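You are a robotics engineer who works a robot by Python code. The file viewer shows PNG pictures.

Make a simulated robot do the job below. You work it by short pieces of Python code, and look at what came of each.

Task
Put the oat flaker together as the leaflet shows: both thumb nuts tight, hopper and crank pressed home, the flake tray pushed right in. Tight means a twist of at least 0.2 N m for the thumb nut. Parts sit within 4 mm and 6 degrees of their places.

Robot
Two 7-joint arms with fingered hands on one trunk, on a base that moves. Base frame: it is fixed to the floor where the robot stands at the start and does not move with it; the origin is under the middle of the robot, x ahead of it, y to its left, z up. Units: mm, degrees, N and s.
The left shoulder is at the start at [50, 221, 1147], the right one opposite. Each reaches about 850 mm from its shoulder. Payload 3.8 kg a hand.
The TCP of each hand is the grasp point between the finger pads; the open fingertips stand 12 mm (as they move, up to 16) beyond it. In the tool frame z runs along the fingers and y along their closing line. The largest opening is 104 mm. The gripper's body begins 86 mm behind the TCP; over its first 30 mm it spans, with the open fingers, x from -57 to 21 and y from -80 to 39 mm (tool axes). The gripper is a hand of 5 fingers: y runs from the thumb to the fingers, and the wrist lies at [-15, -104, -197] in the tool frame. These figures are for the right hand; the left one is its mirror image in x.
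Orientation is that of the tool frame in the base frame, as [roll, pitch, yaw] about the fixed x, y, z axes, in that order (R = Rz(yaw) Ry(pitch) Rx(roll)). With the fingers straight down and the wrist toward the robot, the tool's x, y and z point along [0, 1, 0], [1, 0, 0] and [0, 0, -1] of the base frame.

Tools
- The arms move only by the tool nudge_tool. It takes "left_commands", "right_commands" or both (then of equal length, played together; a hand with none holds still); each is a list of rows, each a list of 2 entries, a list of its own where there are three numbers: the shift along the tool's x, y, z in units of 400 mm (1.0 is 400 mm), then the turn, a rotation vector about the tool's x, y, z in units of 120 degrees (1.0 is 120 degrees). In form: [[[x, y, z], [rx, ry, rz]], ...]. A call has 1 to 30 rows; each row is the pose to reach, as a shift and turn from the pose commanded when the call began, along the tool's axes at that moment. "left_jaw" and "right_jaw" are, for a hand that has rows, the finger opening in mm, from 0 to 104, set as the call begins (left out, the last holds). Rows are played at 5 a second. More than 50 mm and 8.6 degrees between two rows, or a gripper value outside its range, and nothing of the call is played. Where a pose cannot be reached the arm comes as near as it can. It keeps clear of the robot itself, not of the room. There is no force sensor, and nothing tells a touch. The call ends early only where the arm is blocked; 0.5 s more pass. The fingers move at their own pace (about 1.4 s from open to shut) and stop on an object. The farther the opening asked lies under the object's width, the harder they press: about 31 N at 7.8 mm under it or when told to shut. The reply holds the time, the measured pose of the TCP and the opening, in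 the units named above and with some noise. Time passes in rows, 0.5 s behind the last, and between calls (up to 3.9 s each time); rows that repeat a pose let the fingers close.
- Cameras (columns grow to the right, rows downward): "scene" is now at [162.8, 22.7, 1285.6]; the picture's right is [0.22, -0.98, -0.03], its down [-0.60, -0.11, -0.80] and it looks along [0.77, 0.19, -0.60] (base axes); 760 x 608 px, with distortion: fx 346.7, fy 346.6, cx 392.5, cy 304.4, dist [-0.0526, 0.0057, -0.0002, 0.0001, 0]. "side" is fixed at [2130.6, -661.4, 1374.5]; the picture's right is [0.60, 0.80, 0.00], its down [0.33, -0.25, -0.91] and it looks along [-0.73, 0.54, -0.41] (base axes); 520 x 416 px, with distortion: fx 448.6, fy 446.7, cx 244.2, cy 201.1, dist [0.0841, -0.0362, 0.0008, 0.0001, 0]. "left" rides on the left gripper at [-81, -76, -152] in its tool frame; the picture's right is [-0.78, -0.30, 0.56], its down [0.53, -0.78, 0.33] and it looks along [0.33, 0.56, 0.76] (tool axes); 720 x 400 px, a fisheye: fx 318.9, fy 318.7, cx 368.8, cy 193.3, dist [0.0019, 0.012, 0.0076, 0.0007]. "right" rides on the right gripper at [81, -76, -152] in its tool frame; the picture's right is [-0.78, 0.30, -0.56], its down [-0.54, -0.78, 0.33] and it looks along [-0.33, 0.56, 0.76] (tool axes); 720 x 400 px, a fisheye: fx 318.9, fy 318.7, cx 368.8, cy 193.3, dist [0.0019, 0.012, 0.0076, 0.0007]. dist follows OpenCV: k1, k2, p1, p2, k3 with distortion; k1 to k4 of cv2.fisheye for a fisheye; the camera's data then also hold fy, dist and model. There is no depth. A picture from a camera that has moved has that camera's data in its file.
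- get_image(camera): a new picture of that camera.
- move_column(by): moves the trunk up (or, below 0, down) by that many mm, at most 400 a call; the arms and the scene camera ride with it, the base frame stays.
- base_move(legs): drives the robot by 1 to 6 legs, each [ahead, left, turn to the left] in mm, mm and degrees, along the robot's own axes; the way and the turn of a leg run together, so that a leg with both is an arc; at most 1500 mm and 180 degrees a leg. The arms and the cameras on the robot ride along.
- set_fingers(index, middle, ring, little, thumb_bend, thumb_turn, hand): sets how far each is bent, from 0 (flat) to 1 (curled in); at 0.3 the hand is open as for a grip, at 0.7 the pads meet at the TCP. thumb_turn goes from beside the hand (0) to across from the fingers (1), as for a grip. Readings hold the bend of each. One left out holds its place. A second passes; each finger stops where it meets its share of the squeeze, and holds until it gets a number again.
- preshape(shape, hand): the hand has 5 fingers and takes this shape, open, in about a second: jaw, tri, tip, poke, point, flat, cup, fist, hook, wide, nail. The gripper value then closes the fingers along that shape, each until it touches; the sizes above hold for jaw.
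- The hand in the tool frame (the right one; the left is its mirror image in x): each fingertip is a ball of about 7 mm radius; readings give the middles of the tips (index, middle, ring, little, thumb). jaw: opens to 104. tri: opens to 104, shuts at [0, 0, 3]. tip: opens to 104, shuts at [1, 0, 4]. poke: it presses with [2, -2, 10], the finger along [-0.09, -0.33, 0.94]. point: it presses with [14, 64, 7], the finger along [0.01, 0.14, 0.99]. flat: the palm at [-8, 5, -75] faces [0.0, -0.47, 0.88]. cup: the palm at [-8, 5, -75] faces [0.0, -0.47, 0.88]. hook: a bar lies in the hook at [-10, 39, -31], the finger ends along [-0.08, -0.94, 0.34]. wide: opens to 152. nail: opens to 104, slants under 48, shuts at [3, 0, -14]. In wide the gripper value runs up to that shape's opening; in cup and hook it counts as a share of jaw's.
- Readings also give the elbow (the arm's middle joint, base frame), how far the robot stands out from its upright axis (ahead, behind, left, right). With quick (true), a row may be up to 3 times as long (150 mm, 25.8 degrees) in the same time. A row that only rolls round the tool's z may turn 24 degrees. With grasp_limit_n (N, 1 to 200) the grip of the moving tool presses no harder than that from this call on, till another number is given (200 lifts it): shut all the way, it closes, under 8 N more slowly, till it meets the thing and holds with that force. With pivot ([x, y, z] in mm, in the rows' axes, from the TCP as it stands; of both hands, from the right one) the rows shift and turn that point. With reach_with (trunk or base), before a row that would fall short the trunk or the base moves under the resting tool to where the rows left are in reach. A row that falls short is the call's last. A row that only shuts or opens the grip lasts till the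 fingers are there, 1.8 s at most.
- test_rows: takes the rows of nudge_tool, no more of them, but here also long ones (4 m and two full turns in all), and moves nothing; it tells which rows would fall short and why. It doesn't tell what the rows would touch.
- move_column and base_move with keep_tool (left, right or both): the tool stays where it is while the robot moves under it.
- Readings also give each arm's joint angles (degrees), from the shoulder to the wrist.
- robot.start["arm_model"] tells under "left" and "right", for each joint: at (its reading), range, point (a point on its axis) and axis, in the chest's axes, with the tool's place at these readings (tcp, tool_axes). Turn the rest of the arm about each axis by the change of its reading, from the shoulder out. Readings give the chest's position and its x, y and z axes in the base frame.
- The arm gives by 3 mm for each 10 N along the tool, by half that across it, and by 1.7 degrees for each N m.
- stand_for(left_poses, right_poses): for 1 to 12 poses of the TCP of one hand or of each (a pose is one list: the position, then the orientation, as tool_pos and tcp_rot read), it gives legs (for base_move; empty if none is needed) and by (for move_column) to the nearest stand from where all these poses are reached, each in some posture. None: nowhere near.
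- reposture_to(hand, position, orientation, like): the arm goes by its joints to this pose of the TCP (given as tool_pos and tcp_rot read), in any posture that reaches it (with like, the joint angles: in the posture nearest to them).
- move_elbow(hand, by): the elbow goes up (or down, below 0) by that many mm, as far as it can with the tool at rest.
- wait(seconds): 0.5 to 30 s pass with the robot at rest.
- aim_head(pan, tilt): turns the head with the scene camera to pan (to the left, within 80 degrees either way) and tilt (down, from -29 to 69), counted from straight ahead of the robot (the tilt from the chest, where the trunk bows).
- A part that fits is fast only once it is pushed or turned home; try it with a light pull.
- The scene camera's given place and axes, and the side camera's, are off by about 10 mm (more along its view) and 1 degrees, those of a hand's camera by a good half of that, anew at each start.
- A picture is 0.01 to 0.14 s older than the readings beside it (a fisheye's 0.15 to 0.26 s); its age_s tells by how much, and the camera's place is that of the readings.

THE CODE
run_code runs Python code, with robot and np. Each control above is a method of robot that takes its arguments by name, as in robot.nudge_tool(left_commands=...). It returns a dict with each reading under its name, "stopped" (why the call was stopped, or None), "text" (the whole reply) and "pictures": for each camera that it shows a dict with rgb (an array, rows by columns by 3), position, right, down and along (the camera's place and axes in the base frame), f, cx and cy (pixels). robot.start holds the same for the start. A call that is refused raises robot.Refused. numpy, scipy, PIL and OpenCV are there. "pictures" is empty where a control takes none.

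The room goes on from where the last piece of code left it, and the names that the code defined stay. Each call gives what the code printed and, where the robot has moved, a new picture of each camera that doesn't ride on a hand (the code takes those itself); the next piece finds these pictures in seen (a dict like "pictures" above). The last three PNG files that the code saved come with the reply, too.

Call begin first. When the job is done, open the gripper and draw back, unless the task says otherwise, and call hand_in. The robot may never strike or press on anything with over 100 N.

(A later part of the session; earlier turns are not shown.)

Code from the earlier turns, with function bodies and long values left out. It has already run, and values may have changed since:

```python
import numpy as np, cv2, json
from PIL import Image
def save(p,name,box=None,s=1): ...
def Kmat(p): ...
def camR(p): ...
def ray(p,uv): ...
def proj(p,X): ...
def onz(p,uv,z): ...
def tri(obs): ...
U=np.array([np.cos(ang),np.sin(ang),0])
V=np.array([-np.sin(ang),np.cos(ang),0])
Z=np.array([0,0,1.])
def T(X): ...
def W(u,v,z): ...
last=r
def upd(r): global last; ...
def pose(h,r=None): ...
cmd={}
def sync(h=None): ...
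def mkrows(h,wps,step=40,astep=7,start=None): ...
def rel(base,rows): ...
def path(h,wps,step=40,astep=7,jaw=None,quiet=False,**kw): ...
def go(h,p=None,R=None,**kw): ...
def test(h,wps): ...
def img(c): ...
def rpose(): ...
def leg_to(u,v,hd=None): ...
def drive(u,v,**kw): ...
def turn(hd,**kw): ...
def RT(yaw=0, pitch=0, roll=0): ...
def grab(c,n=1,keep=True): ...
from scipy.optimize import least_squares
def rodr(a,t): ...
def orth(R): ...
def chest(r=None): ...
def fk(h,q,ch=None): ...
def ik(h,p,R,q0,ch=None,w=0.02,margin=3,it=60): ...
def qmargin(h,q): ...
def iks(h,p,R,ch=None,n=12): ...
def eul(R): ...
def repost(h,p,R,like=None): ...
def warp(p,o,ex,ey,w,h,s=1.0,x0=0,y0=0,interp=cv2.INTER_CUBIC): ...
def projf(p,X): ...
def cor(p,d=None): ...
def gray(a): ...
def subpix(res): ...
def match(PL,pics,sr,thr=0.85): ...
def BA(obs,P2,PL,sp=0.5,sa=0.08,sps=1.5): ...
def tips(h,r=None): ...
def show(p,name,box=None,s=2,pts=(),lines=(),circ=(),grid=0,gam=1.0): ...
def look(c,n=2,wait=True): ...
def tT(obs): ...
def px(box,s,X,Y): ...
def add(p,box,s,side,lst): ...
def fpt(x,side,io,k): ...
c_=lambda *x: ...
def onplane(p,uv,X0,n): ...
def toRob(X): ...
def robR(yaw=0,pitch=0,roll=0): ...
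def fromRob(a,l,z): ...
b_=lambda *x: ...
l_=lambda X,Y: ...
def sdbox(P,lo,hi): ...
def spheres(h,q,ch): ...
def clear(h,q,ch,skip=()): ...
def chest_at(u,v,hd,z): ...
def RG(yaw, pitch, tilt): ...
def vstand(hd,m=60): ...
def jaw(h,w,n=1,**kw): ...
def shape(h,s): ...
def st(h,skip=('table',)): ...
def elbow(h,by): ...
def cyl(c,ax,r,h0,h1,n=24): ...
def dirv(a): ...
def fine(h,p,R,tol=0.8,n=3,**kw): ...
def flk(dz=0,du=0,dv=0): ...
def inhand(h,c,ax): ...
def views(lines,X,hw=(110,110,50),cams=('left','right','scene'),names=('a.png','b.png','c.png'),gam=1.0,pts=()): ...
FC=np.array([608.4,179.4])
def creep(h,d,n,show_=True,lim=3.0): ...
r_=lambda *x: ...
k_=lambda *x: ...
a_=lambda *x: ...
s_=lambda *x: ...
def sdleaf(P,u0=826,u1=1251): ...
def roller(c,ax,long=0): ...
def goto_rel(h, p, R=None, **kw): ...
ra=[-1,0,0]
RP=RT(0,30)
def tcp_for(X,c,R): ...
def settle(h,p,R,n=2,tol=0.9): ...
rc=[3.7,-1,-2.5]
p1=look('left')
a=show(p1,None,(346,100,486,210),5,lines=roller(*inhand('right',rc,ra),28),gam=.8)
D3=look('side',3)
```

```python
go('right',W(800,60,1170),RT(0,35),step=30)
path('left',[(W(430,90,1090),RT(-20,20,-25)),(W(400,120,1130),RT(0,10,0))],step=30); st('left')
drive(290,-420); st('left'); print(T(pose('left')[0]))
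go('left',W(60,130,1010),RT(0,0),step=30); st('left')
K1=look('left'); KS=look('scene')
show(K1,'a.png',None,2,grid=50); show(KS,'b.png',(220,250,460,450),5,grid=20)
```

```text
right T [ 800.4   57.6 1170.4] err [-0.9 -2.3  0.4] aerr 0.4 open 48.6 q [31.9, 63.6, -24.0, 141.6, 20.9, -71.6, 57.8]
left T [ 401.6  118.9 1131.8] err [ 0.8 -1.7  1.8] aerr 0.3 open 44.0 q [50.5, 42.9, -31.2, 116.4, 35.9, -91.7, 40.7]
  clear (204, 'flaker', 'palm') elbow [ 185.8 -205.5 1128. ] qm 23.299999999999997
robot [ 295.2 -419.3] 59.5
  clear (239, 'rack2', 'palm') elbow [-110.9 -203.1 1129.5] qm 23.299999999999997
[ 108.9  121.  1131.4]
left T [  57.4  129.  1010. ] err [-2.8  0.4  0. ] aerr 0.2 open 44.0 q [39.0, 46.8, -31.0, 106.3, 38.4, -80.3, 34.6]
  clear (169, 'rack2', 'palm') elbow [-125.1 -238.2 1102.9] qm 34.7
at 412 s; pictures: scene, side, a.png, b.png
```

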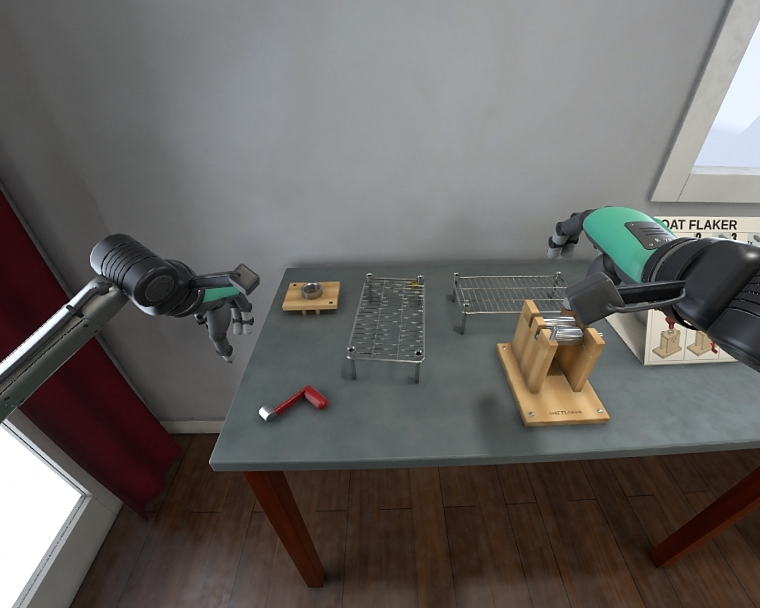

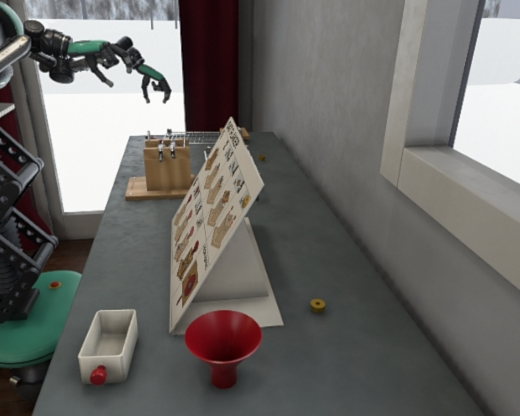

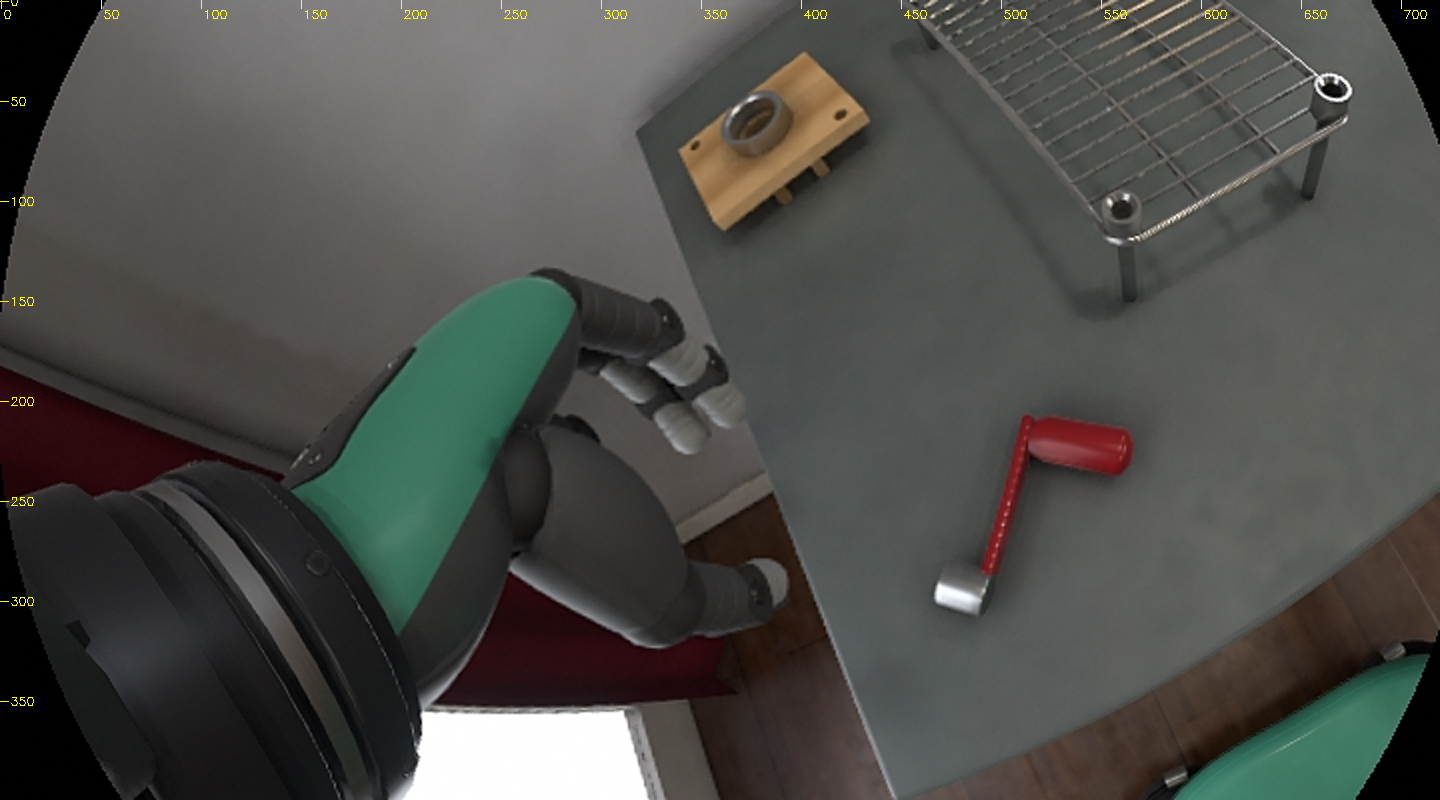

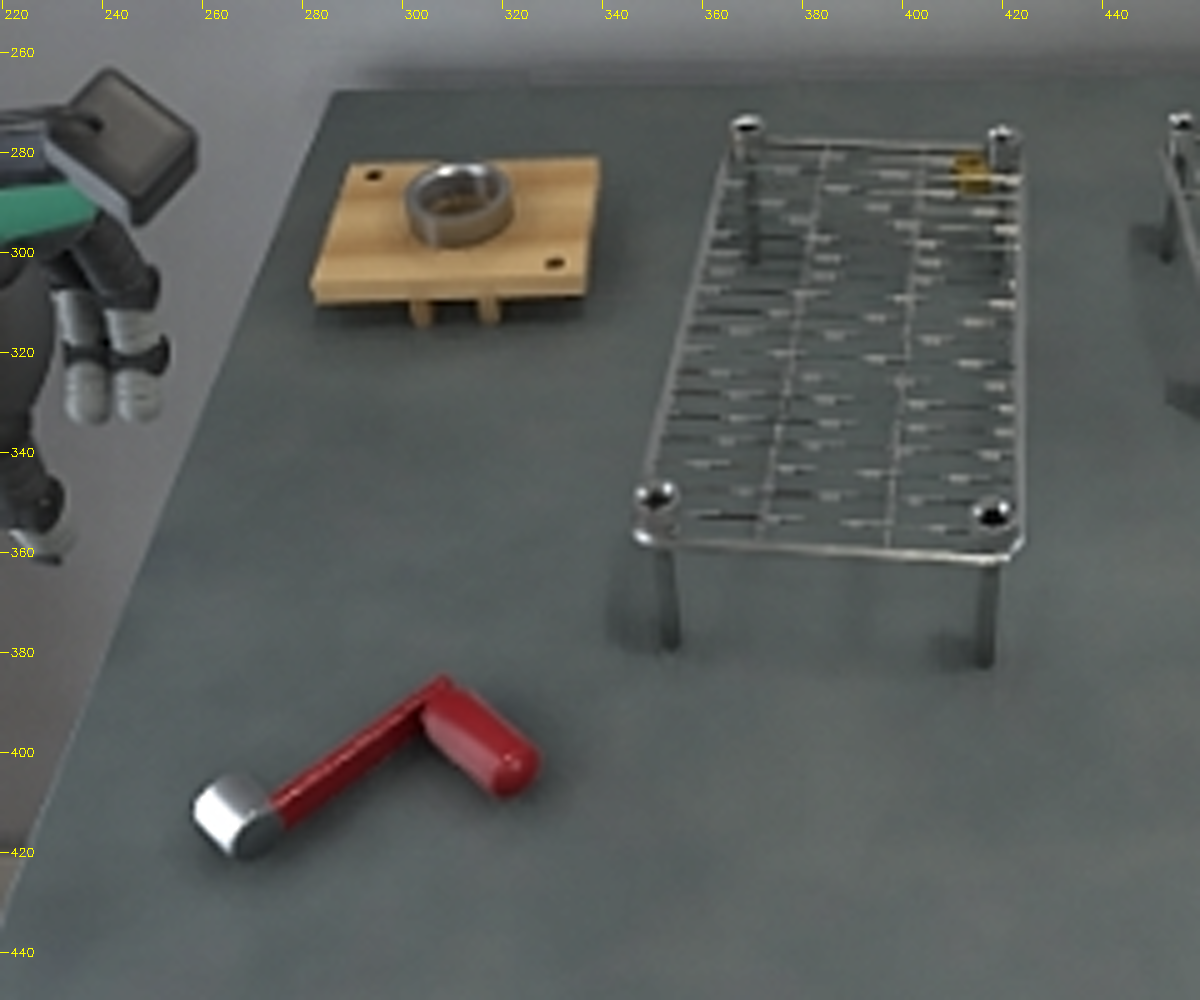

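```python
s_=lambda *x:px((220,250),5,*x)
print('holes'); h1=tT([(K1,l_(695,146)),(KS,s_(373,175))]); h2=tT([(K1,l_(840,114)),(KS,s_(555,263))])
print('collar'); tT([(K1,l_(756,116)),(KS,s_(460,192))])
print('rack'); 
for a,b in [((1122,205),(657,497)),((1333,88),(992,513))]: tT([(K1,l_(*a)),(KS,s_(*b))])
print(T(onz(KS,s_(747,127),943)),T(onz(KS,s_(1002,135),943)),T(onz(KS,s_(1181,121),943)))
go('left',W(60,100,1100),RT(0,10),step=30)
drive(330,-225); st('left'); st('right'); print(T(pose('left')[0]),T(pose('right')[0]))
LC=(h1+h2)/2
go('left',LC+Z*90-U*70,RT(10,0),step=25); st('left')
K2=look('left'); show(K2,'a.png',(340,60,660,380),3,grid=20)
```

```text
holes
[ 69.3 453.4 900.2] [0.6 0.6]
[168.  386.3 893.3] [0.1 0.1]
collar
[122.  412.2 916.3] [1. 1.]
rack
[234.2 177.8 941.6] [0.7 0.7]
[354.5 164.6 941.8] [0.1 0.1]
[260.4 425.  943. ] [381.1 413.9 943. ] [468.1 423.6 943. ]
left T [  59.   100.4 1101. ] err [-0.7  0.9  1. ] aerr 0.2 open 44.0 q [38.6, 53.9, -24.3, 121.7, 39.7, -83.7, 40.4]
robot [ 328.4 -224.1] 59.4
  clear (215, 'rack2', 'palm') elbow [-117.2  -60.1 1128.2] qm 22.299999999999997
  clear (165, 'flaker', 'palm') elbow [ 808.8 -123.6 1149.6] qm 2.5
[  94.1  297.4 1101.4] [ 545.   252.3 1169.1]
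left T [ 49.3 418.9 989.2] err [ 0.1 -1.1  2.4] aerr 0.4 open 44.0 q [50.2, 36.4, -34.3, 79.3, 31.7, -74.3, 31.7]
  clear (157, 'wall', 'palm') elbow [ -46.1    5.4 1114.7] qm 40.7
at 419 s; pictures: scene, side, a.png
```

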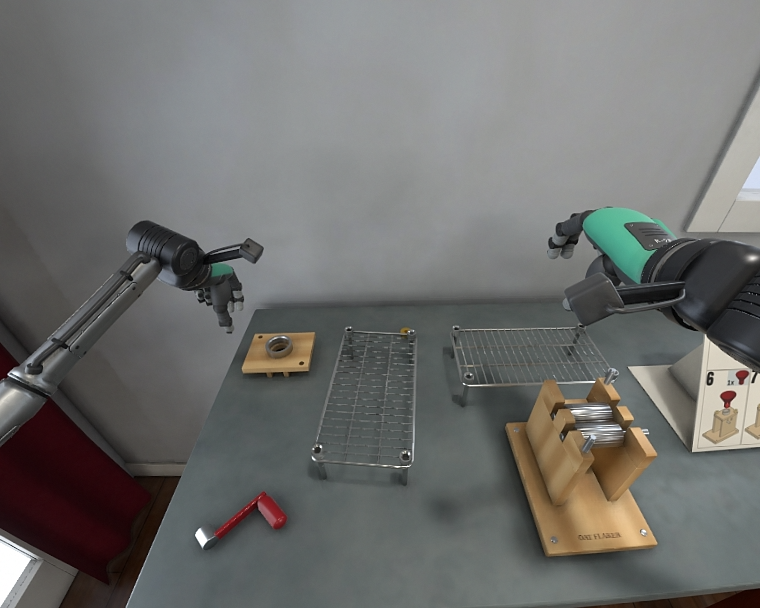

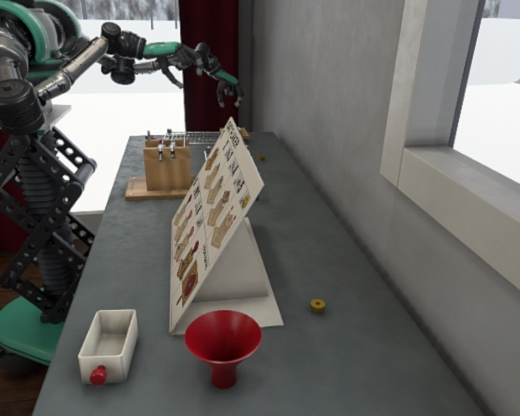

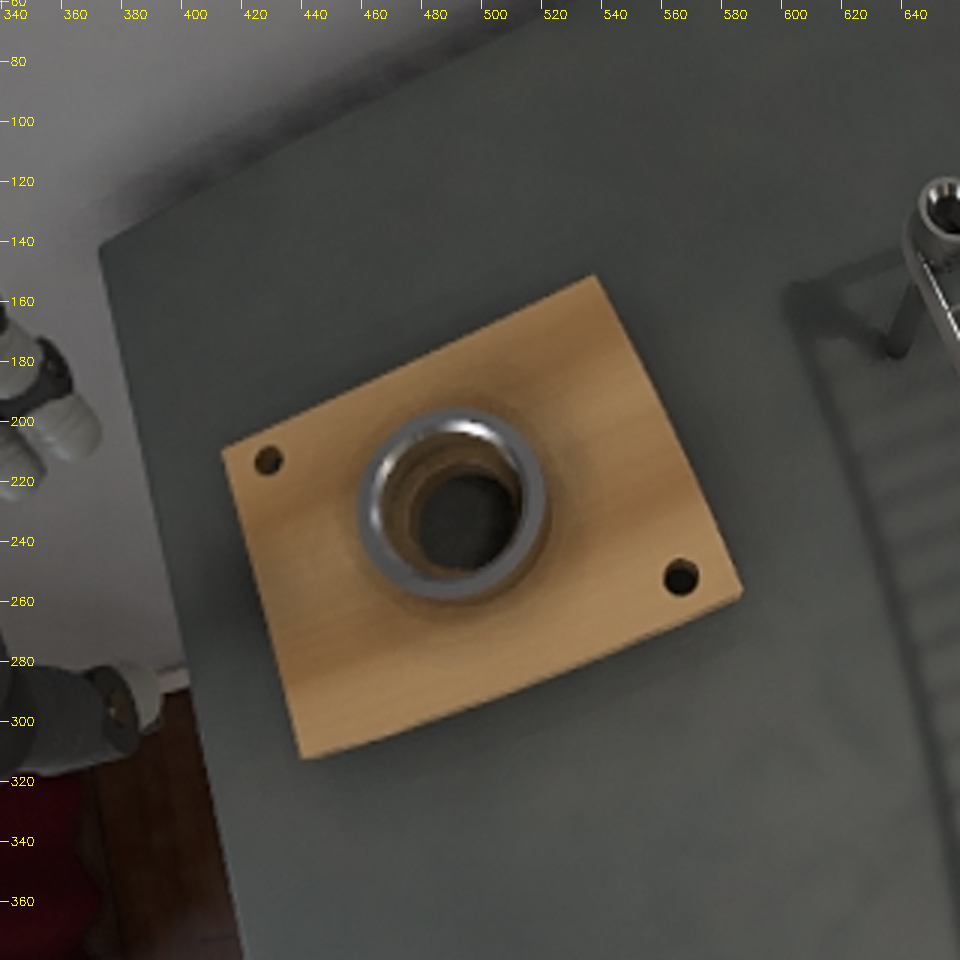

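```python
go('left',W(90,330,950),RT(5,25),step=25); st('left')
K3=look('left'); show(K3,'a.png',(340,60,660,300),4,grid=20)
KS2=look('scene',3); show(KS2,'b.png',(230,315,330,390),10,grid=10)
```

```text
left T [ 90.7 327.1 950.5] err [-0.8 -2.9  0.5] aerr 0.1 open 44.0 q [16.8, 50.1, -31.6, 114.4, -0.2, -55.2, 59.9]
  clear (84, 'rack2', 'cam') elbow [-103.3 -115.4 1070.8] qm 29.599999999999994
at 421 s; pictures: scene, side, a.png, b.png
```

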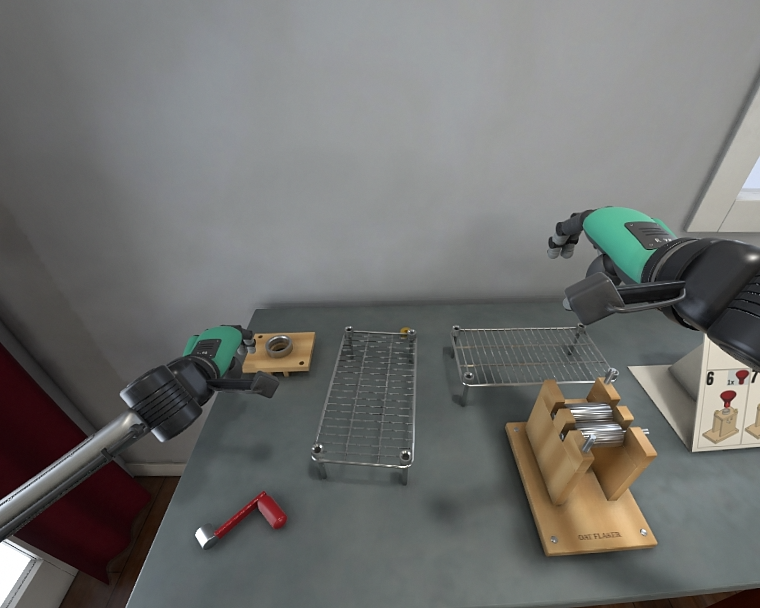

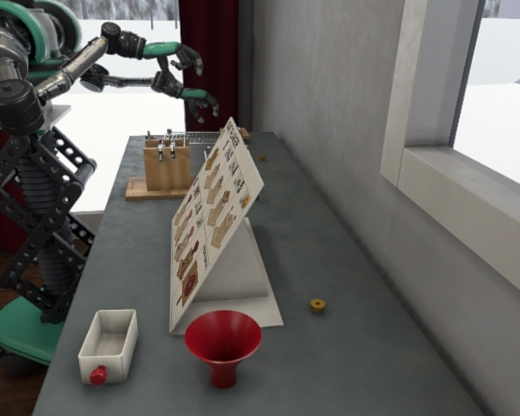

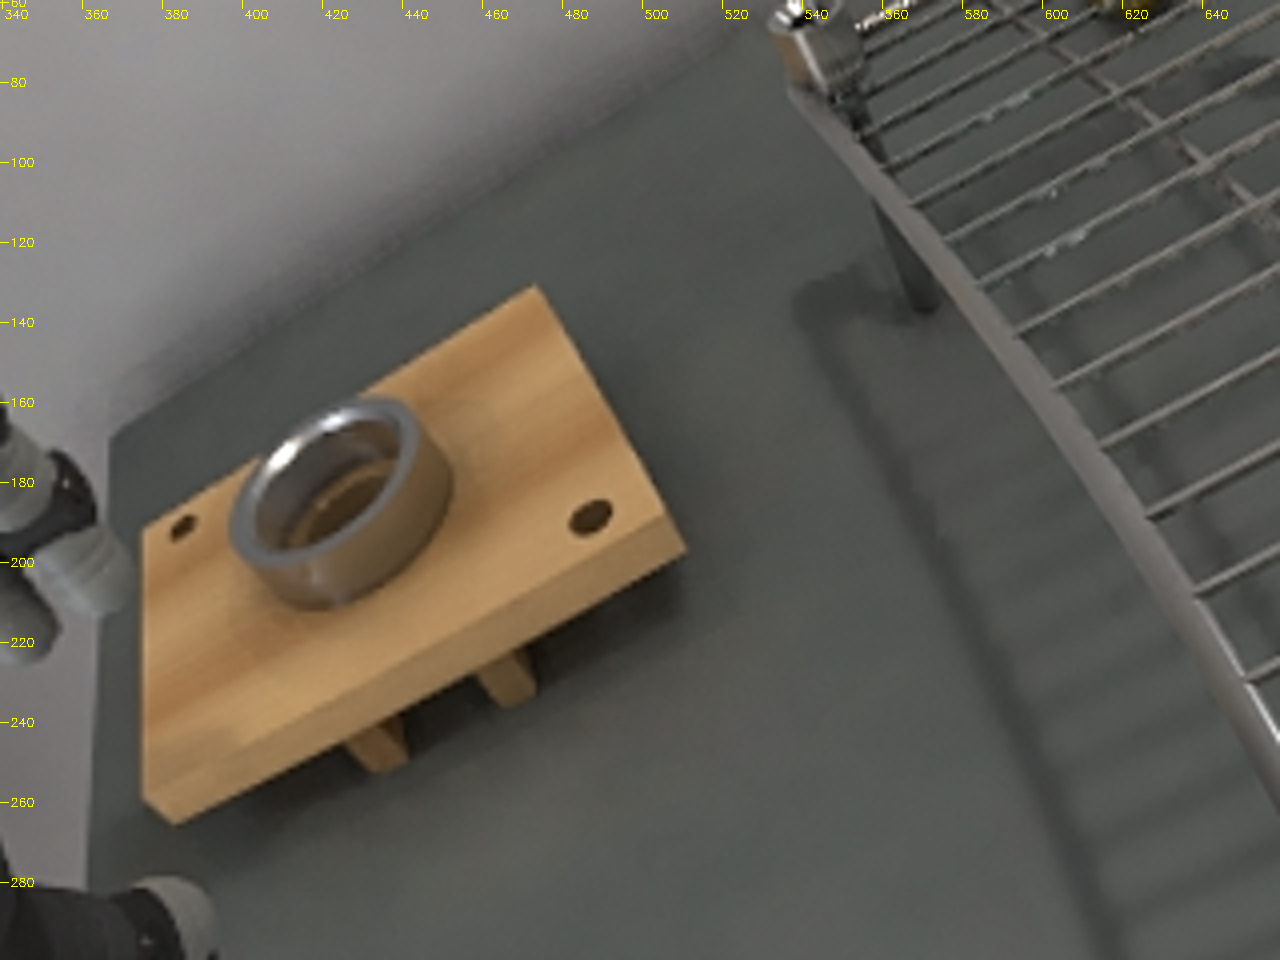

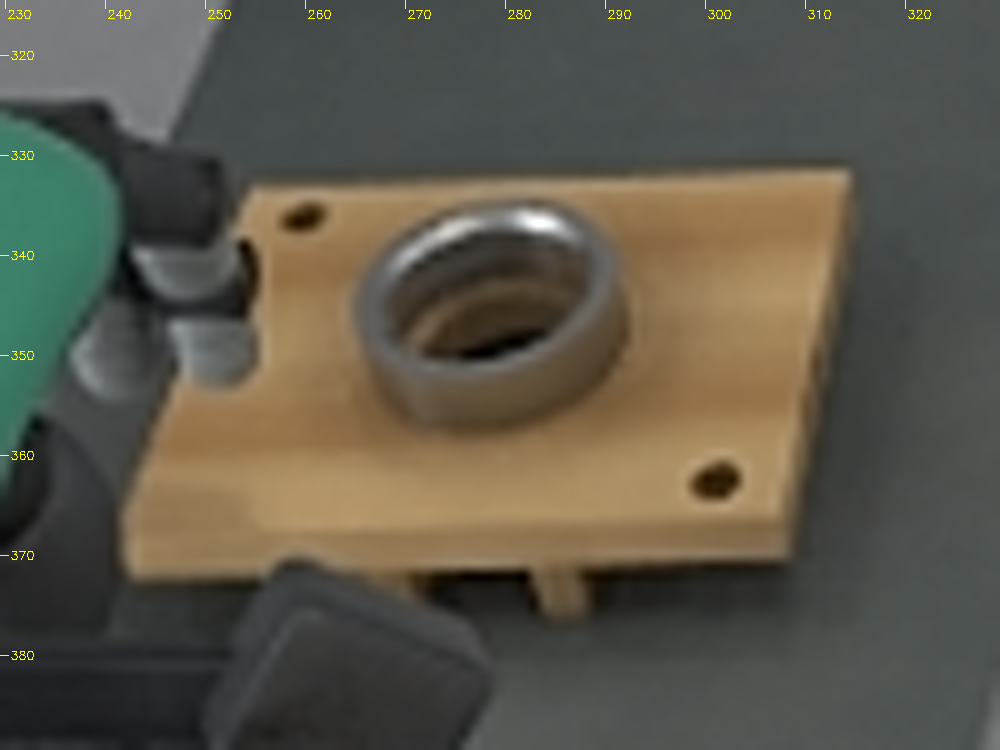

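```python
k2=lambda *x:px((340,60),3,*x); k3=lambda *x:px((340,60),4,*x); s2=lambda *x:px((230,315),10,*x)
np.set_printoptions(precision=2)
# lid frame: x along its long side, y along the short one
ob=[(K2,k2(221,452),'c',-1,1),(K2,k2(595,274),'c',1,1),(K2,k2(743,590),'c',1,-1),(K2,k2(302,757),'c',-1,-1),(K2,k2(268,460),'h',-1,1),(K2,k2(681,577),'h',1,-1),(K2,k2(452,504),'k',0,0),
(K3,k3(141,529),'c',-1,1),(K3,k3(537,283),'c',1,1),(K3,k3(668,511),'c',1,-1),(K3,k3(142,796),'c',-1,-1),(K3,k3(183,526),'h',-1,1),(K3,k3(591,517),'h',1,-1),(K3,k3(326,483),'k',0,0),(K3,k3(687,549),'b',1,-1),(K3,k3(174,826),'b',-1,-1),
(KS2,s2(250,186),'c',-1,1),(KS2,s2(851,170),'c',1,1),(KS2,s2(790,516),'c',1,-1),(KS2,s2(303,217),'h',-1,1),(KS2,s2(715,481),'h',1,-1),(KS2,s2(487,290),'k',0,0)]
def lp(x,t,a,b):
    u,v,z,yaw,L,Wd,hx,hy,kh,th=x; loc={'c':(a*L,b*Wd,0),'h':(a*hx,b*hy,0),'k':(0,0,kh),'b':(a*L,b*Wd,-th)}[t]
    return W(u,v,z)+loc[0]*dirv(yaw)+loc[1]*dirv(yaw+90)+loc[2]*Z
s_=least_squares(lambda x:np.concatenate([projf(p,lp(x,t,a,b))[0]-uv for p,uv,t,a,b in ob]),[120,418,892,0,62,47,50,39,14,12]); print(s_.x,np.std(s_.fun))
LX=s_.x
ctop=lp(LX,'k',0,0)
for uv in [(358,504),(546,504),(452,406),(452,602)]: print(np.linalg.norm(onz(K2,k2(*uv),ctop[2])-ctop))
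for uv in [(381,504),(524,504),(452,426),(452,578)]: print('in',np.linalg.norm(onz(K2,k2(*uv),ctop[2])-ctop))
print('hole d',np.linalg.norm(onz(K2,k2(663,577),LX[2])-onz(K2,k2(699,577),LX[2])))
fr=lp(LX,'c',0,-1); nrm=dirv(LX[3]+90)
for uv in [(346,740),(381,775),(410,760),(475,676),(508,711),(538,695)]:
    X=onplane(K3,k3(*uv),fr,nrm); print((X-fr)@dirv(LX[3]),X[2])
np.set_printoptions(precision=1)
```

```text
[117.22 426.71 891.31   0.92  63.99  49.71  49.88  39.95  13.88  12.07] 0.46111376313201435
25.7948651140457
26.273989740963827
27.373786039474624
26.257975670767244
in 19.127377829640743
in 20.410896915616345
in 21.623289848357256
in 19.966741631452148
hole d 9.63775214455545
-19.07415229956436 878.4063827041834
-18.885512616289745 863.7311161711774
-11.340458220971744 863.7968198731647
12.265641835958782 877.2440821910294
13.107888234959857 863.2164320430902
20.543301106663787 863.2181291019592
at 421 s; pictures: none, as the robot has not moved
```

```python
def lidm(c,R):
    f=lambda x,y,z:c+R@np.array([x,y,z]); Ls=[]
    for z in (0,-12): Ls.append([f(64*a,49.7*b,z) for a,b in [(-1,-1),(1,-1),(1,1),(-1,1),(-1,-1)]])
    for a in (-1,1): Ls+=cyl(f(50*a,-40*a,0),R[:,2],4.8,0,0,12)[:1]
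    Ls+=cyl(f(0,0,14),R[:,2],26,0,0)[:1]
    return Ls
RL=np.stack([dirv(0.9),dirv(90.9),Z],1); CL=W(117.2,426.7,891.3); R3=RT(15,0)
go('left',CL+Z*70,R3,step=20,jaw=76); st('left')
K4=look('left'); a=show(K4,None,(280,130,560,400),3,lines=lidm(CL,RL))
go('left',CL+Z*32,R3,step=8)
K5=look('left'); b=show(K5,None,(280,130,560,400),3,lines=lidm(CL,RL))
Image.fromarray(np.hstack([a,b])).save('a.png')
```

```text
left T [118.7 423.8 961.3] err [-0.1 -3.2  0. ] aerr 0.4 open 77.2 q [50.2, 26.0, -36.6, 76.1, 20.5, -77.3, 41.4]
  clear (94, 'rack2', 'palm') elbow [   1.4   23.3 1094.5] qm 37.7
left T [118.  424.2 923.1] err [-0.5 -2.6 -0.2] aerr 0.1 open 77.2 q [47.6, 25.1, -37.4, 73.1, 18.5, -72.2, 42.4]
at 425 s; pictures: scene, side, a.png
```

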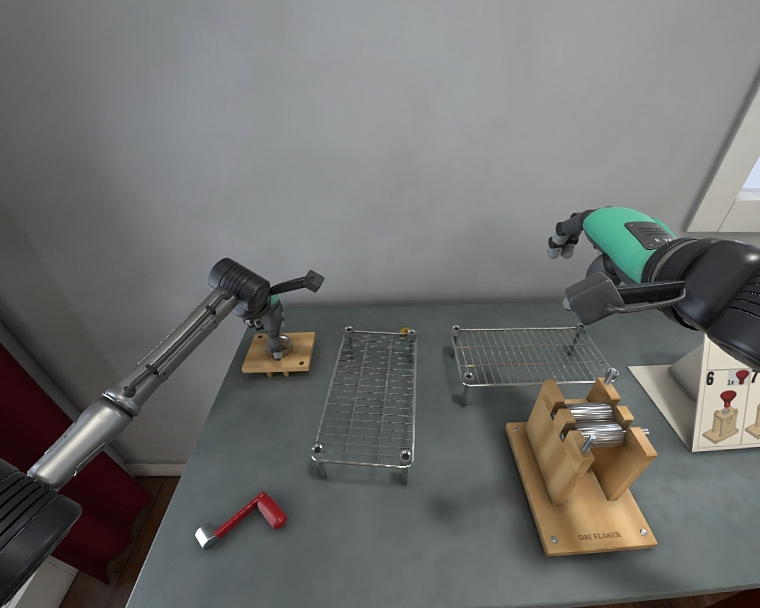

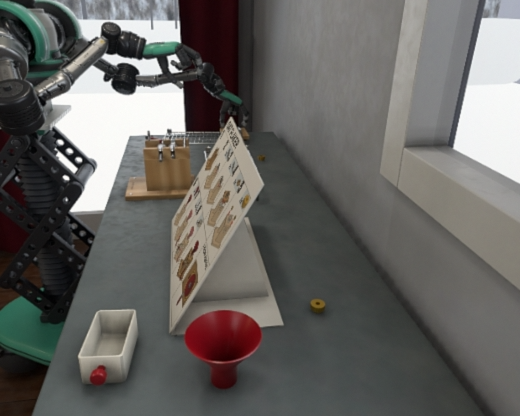

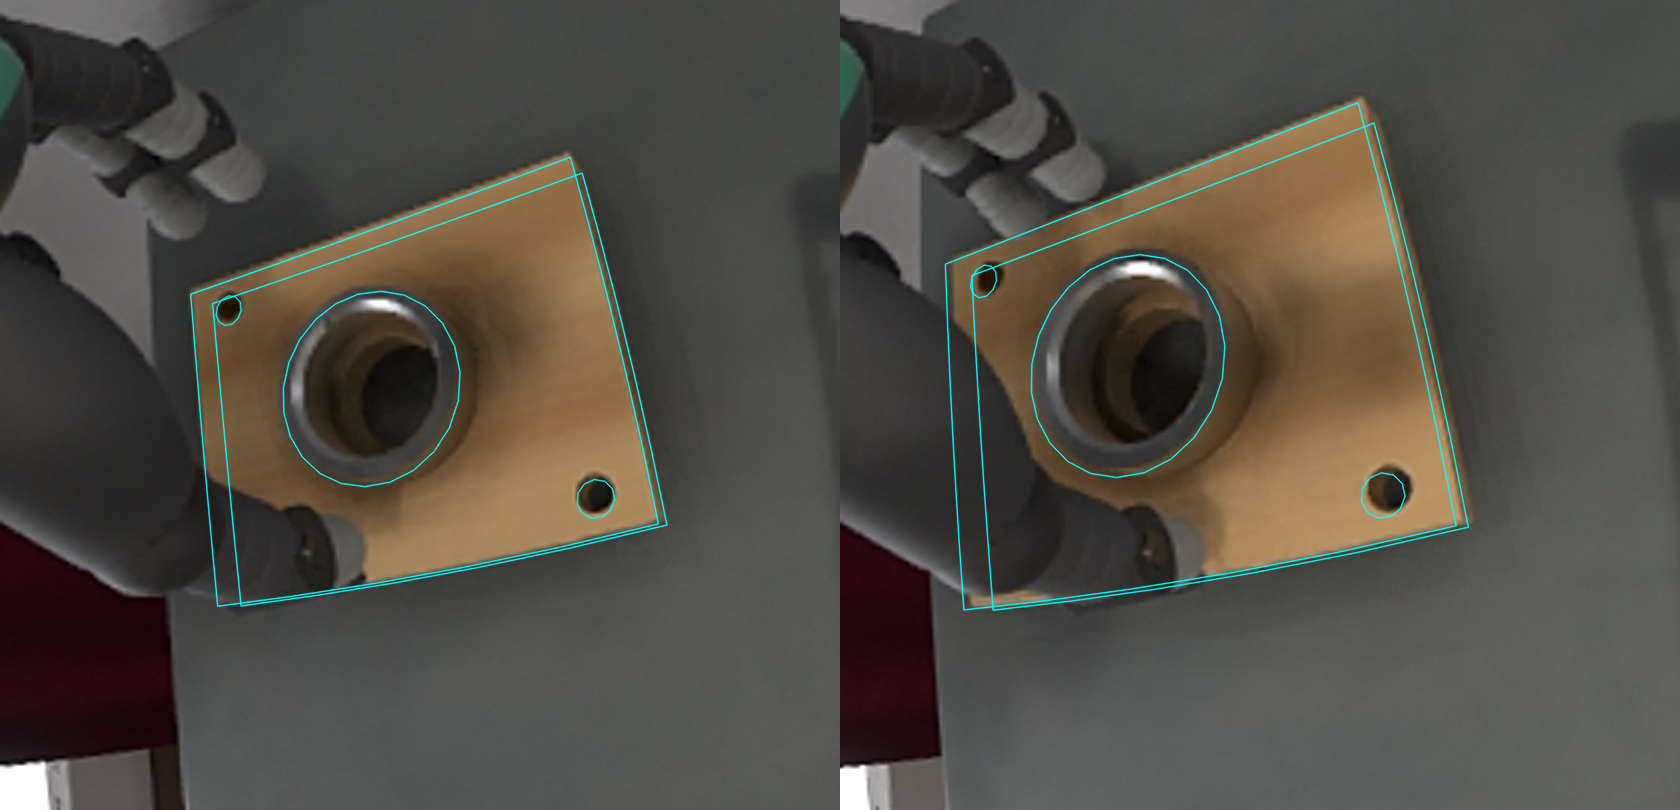

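```python
go('left',CL+V*3.3+Z*12.5,R3,step=4); print(T(tips('left')))
jaw('left',60); jaw('left',0,grasp_limit_n=20); jaw('left',0,2); print(last['left_opening'],last['left_fingertips'],T(pose('left')[0]))
K6=look('left')
go('left',cmd['left'][0]+Z*15,R3,step=4)
K7=look('left'); print(last['left_opening'],last['left_fingertips'])
Image.fromarray(np.hstack([show(K6,None,(280,130,520,400),3,lines=lidm(CL,RL)),show(K7,None,(280,130,520,400),3)])).save('a.png')
```

```text
left T [116.5 428.1 904. ] err [-1.5 -1.3  0.2] aerr 0.2 open 77.2 q [47.8, 24.7, -39.2, 69.7, 18.7, -68.8, 43.1]
[[113.9 474.3 900.2]
 [ 96.3 470.1 899.9]
 [ 93.9 414.6 960.2]
 [ 83.9 412.  966.4]
 [127.  383.4 900.9]]
40.1 [[-9.1, 26.8, 4.1], [9.6, 27.5, 4.6], [24.7, -5.9, -64.3], [36.0, -5.5, -69.5], [0.1, -31.2, 2.4]] [116.8 428.4 903.6]
left T [118.3 429.1 919.2] err [ 0.6 -1.3  0.4] aerr 0.2 open 39.7 q [48.4, 25.1, -38.7, 71.4, 19.1, -70.8, 42.8]
39.7 [[-9.1, 26.8, 4.1], [7.8, 28.4, 3.6], [24.9, -4.5, -65.2], [37.9, -4.3, -70.8], [0.1, -31.2, 2.4]]
at 432 s; pictures: scene, side, a.png
```

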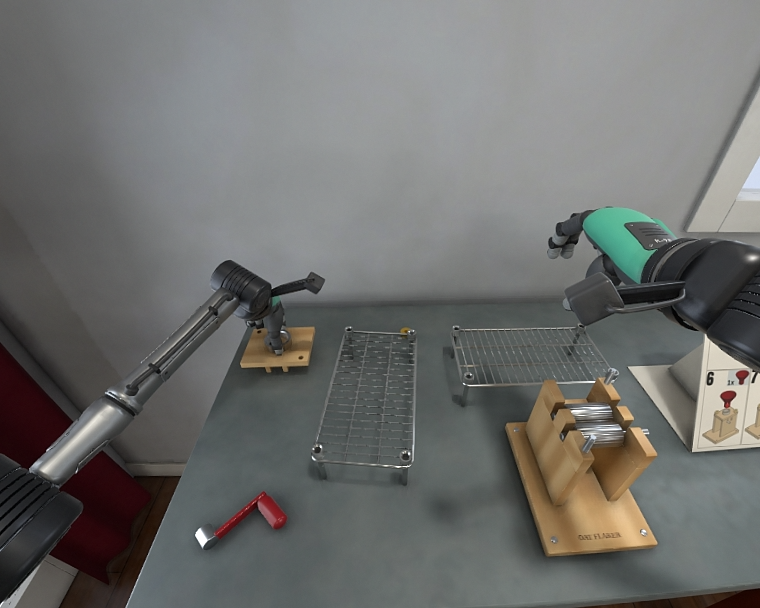

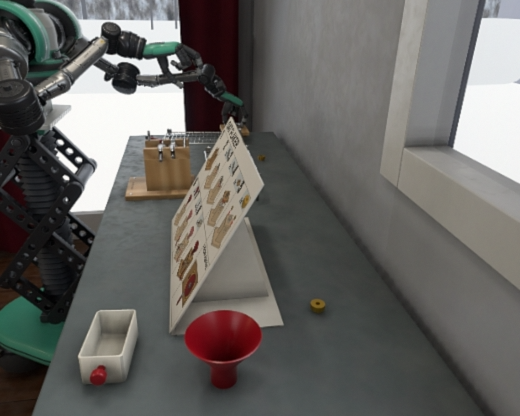

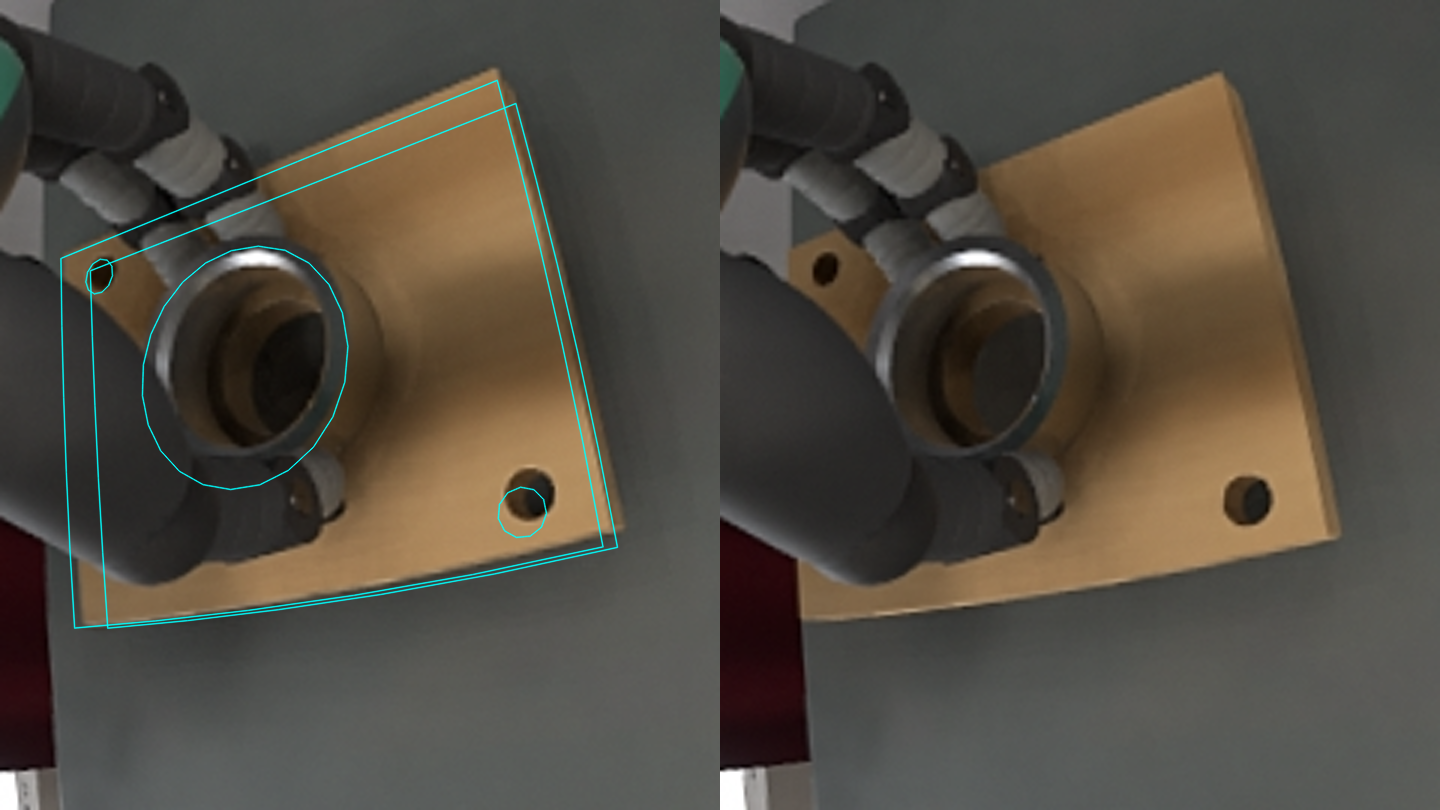

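```python
go('left',W(125,420,1090),R3,step=15); print(last['left_fingertips'])
drive(330,-400); drive(640,-400); print(T(pose('left')[0]),T(pose('right')[0]),last['left_opening'])
R4=RT(15-90.9,0)
wps=[(W(500,200,1090),RT(-30,0)),(W(608,179.4,1090),R4)]; print(test('left',wps))
path('left',wps,step=15,astep=4); st('left')
K8=look('left'); Image.fromarray(np.hstack([show(K7,None,(280,130,520,400),3),show(K8,None,(280,130,520,400),3)])).save('a.png')
```

```text
left T [ 126.2  418.6 1091.4] err [ 0.4 -1.8  1.4] aerr 0.1 open 39.7 q [61.7, 26.0, -34.9, 80.9, 25.1, -92.2, 39.4]
[[-9.1, 26.8, 4.1], [7.8, 28.4, 3.6], [24.9, -4.5, -65.2], [37.9, -4.3, -70.8], [0.1, -31.2, 2.4]]
robot [ 330.9 -400.7] 59.8
robot [ 644.7 -402. ] 60.1
[ 437.   241.  1091.2] [ 858.7   77.7 1169.5] 39.7
every row is in reach
left fingertips at the last pose, as now bent (base frame): [[1045.0, -124.0, 1086.0], [1050.0, -108.0, 1086.0], [1024.0, -84.0, 1155.0], [1026.0, -72.0, 1161.0], [991.0, -101.0, 1087.0]]
left T [ 608.3  177.7 1090.4] err [-0.6 -1.6  0.4] aerr 0.2 open 39.7 q [66.6, 14.9, -35.4, 68.1, 69.5, -90.1, -39.5]
  clear (90, 'flaker', 'palm') elbow [ 371.8 -105.2 1156.9] qm 24.900000000000006
at 446 s; pictures: scene, side, a.png
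```

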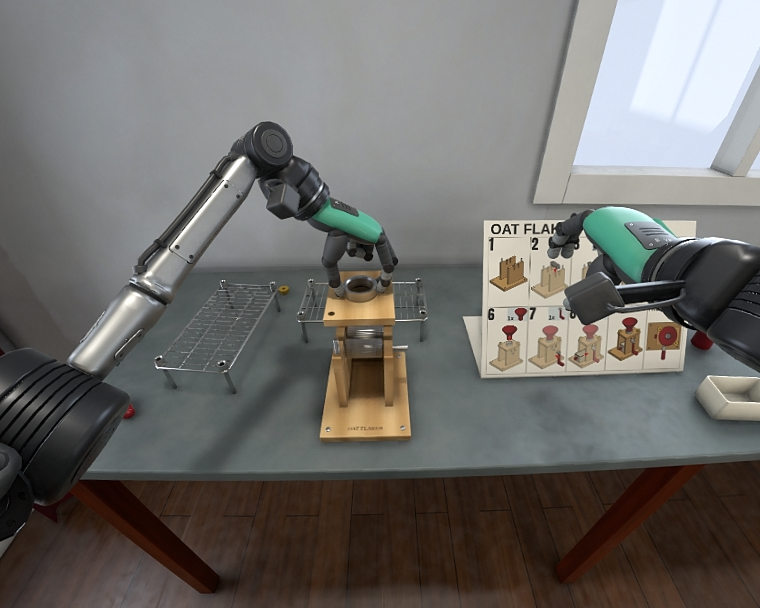

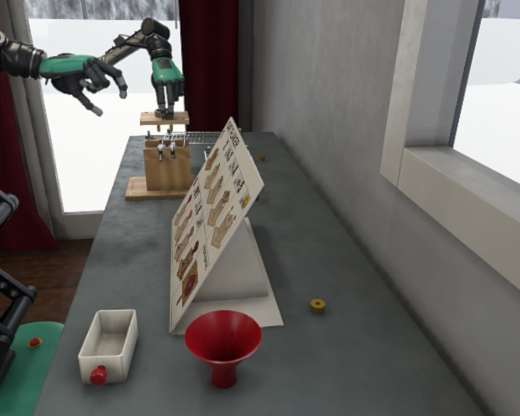

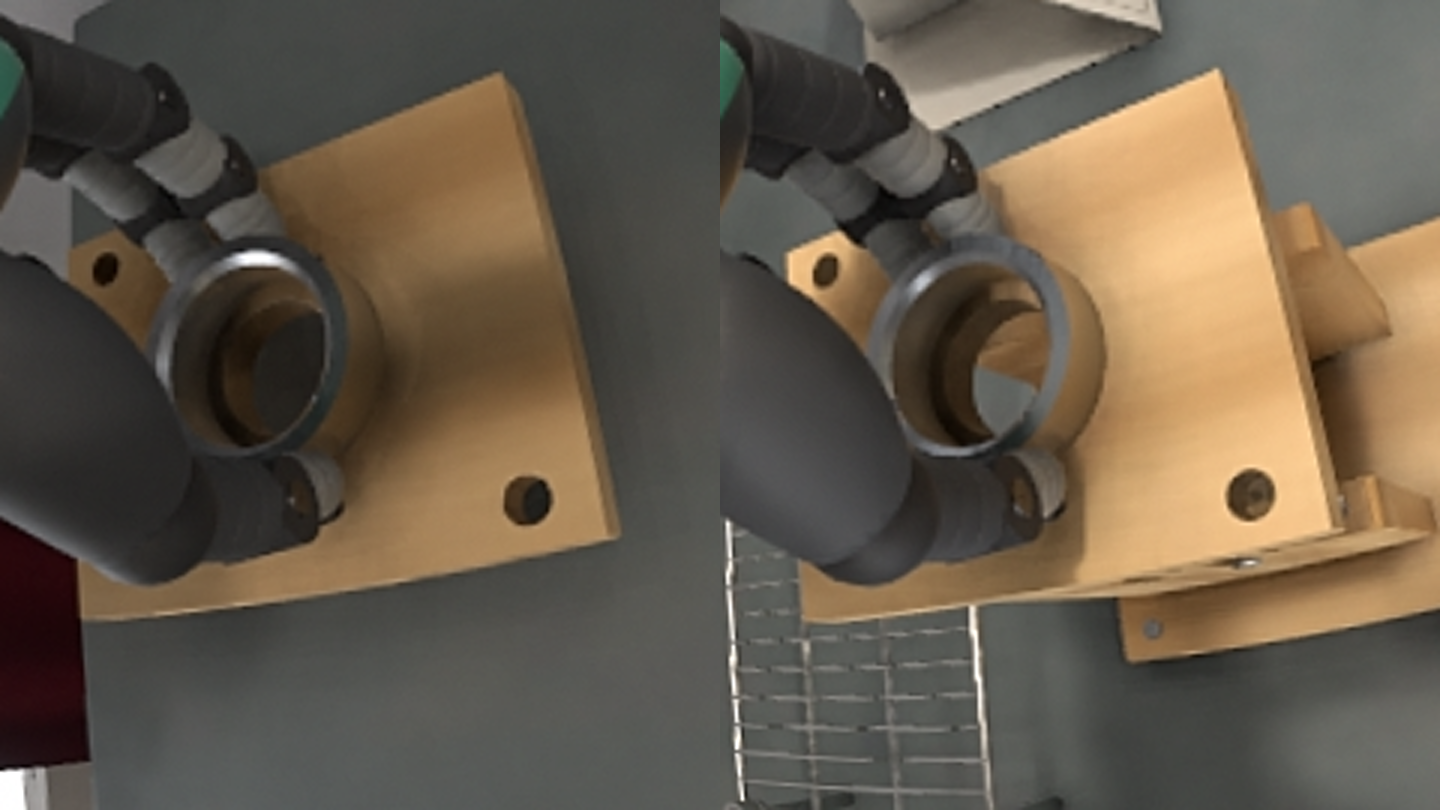

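```python
path('right',[(W(850,60,1080),RT(20,25,25)),(W(755,105,985),RT(25,15,60))],step=30,astep=6); st('right')
go('left',W(608,179.4,1058),R4,step=8)
pt,Rt=pose('left')
lc=R3.T@np.array([0,0,-12.5])+np.array([0,-1.5,0]); lR=R3.T@RL
def lidnow():
    p,R=pose('left'); return lidm(p+R@lc,R@lR)
def studs(): 
    Ls=[]
    for a in (-1,1): Ls+=cyl(W(FC[0]+40*a,FC[1]+50*a,999),Z,4,0,27,12)
    return Ls
VW=views(lambda:lidnow()+studs(),W(608,179,1025),hw=(130,110,55),gam=.85)
```

```text
right T [754.3 107.3 985.4] err [0.5 2.4 0.4] aerr 0.3 open 48.6 q [30.1, 37.7, -30.0, 80.3, 118.3, -56.0, -21.1]
  clear (77, 'leaf', 'palm') elbow [1035.8 -250.3 1058.5] qm 45.7
left T [ 608.5  179.  1057.7] err [ 0.2 -0.6 -0.3] aerr 0.3 open 39.9 q [63.6, 14.9, -36.1, 67.6, 68.6, -87.4, -41.8]
left [260, 126, 520, 386] 4
right [203, 13, 423, 233] 5
scene [307, 263, 417, 373] 9
at 451 s; pictures: scene, side, a.png, b.png, c.png
```

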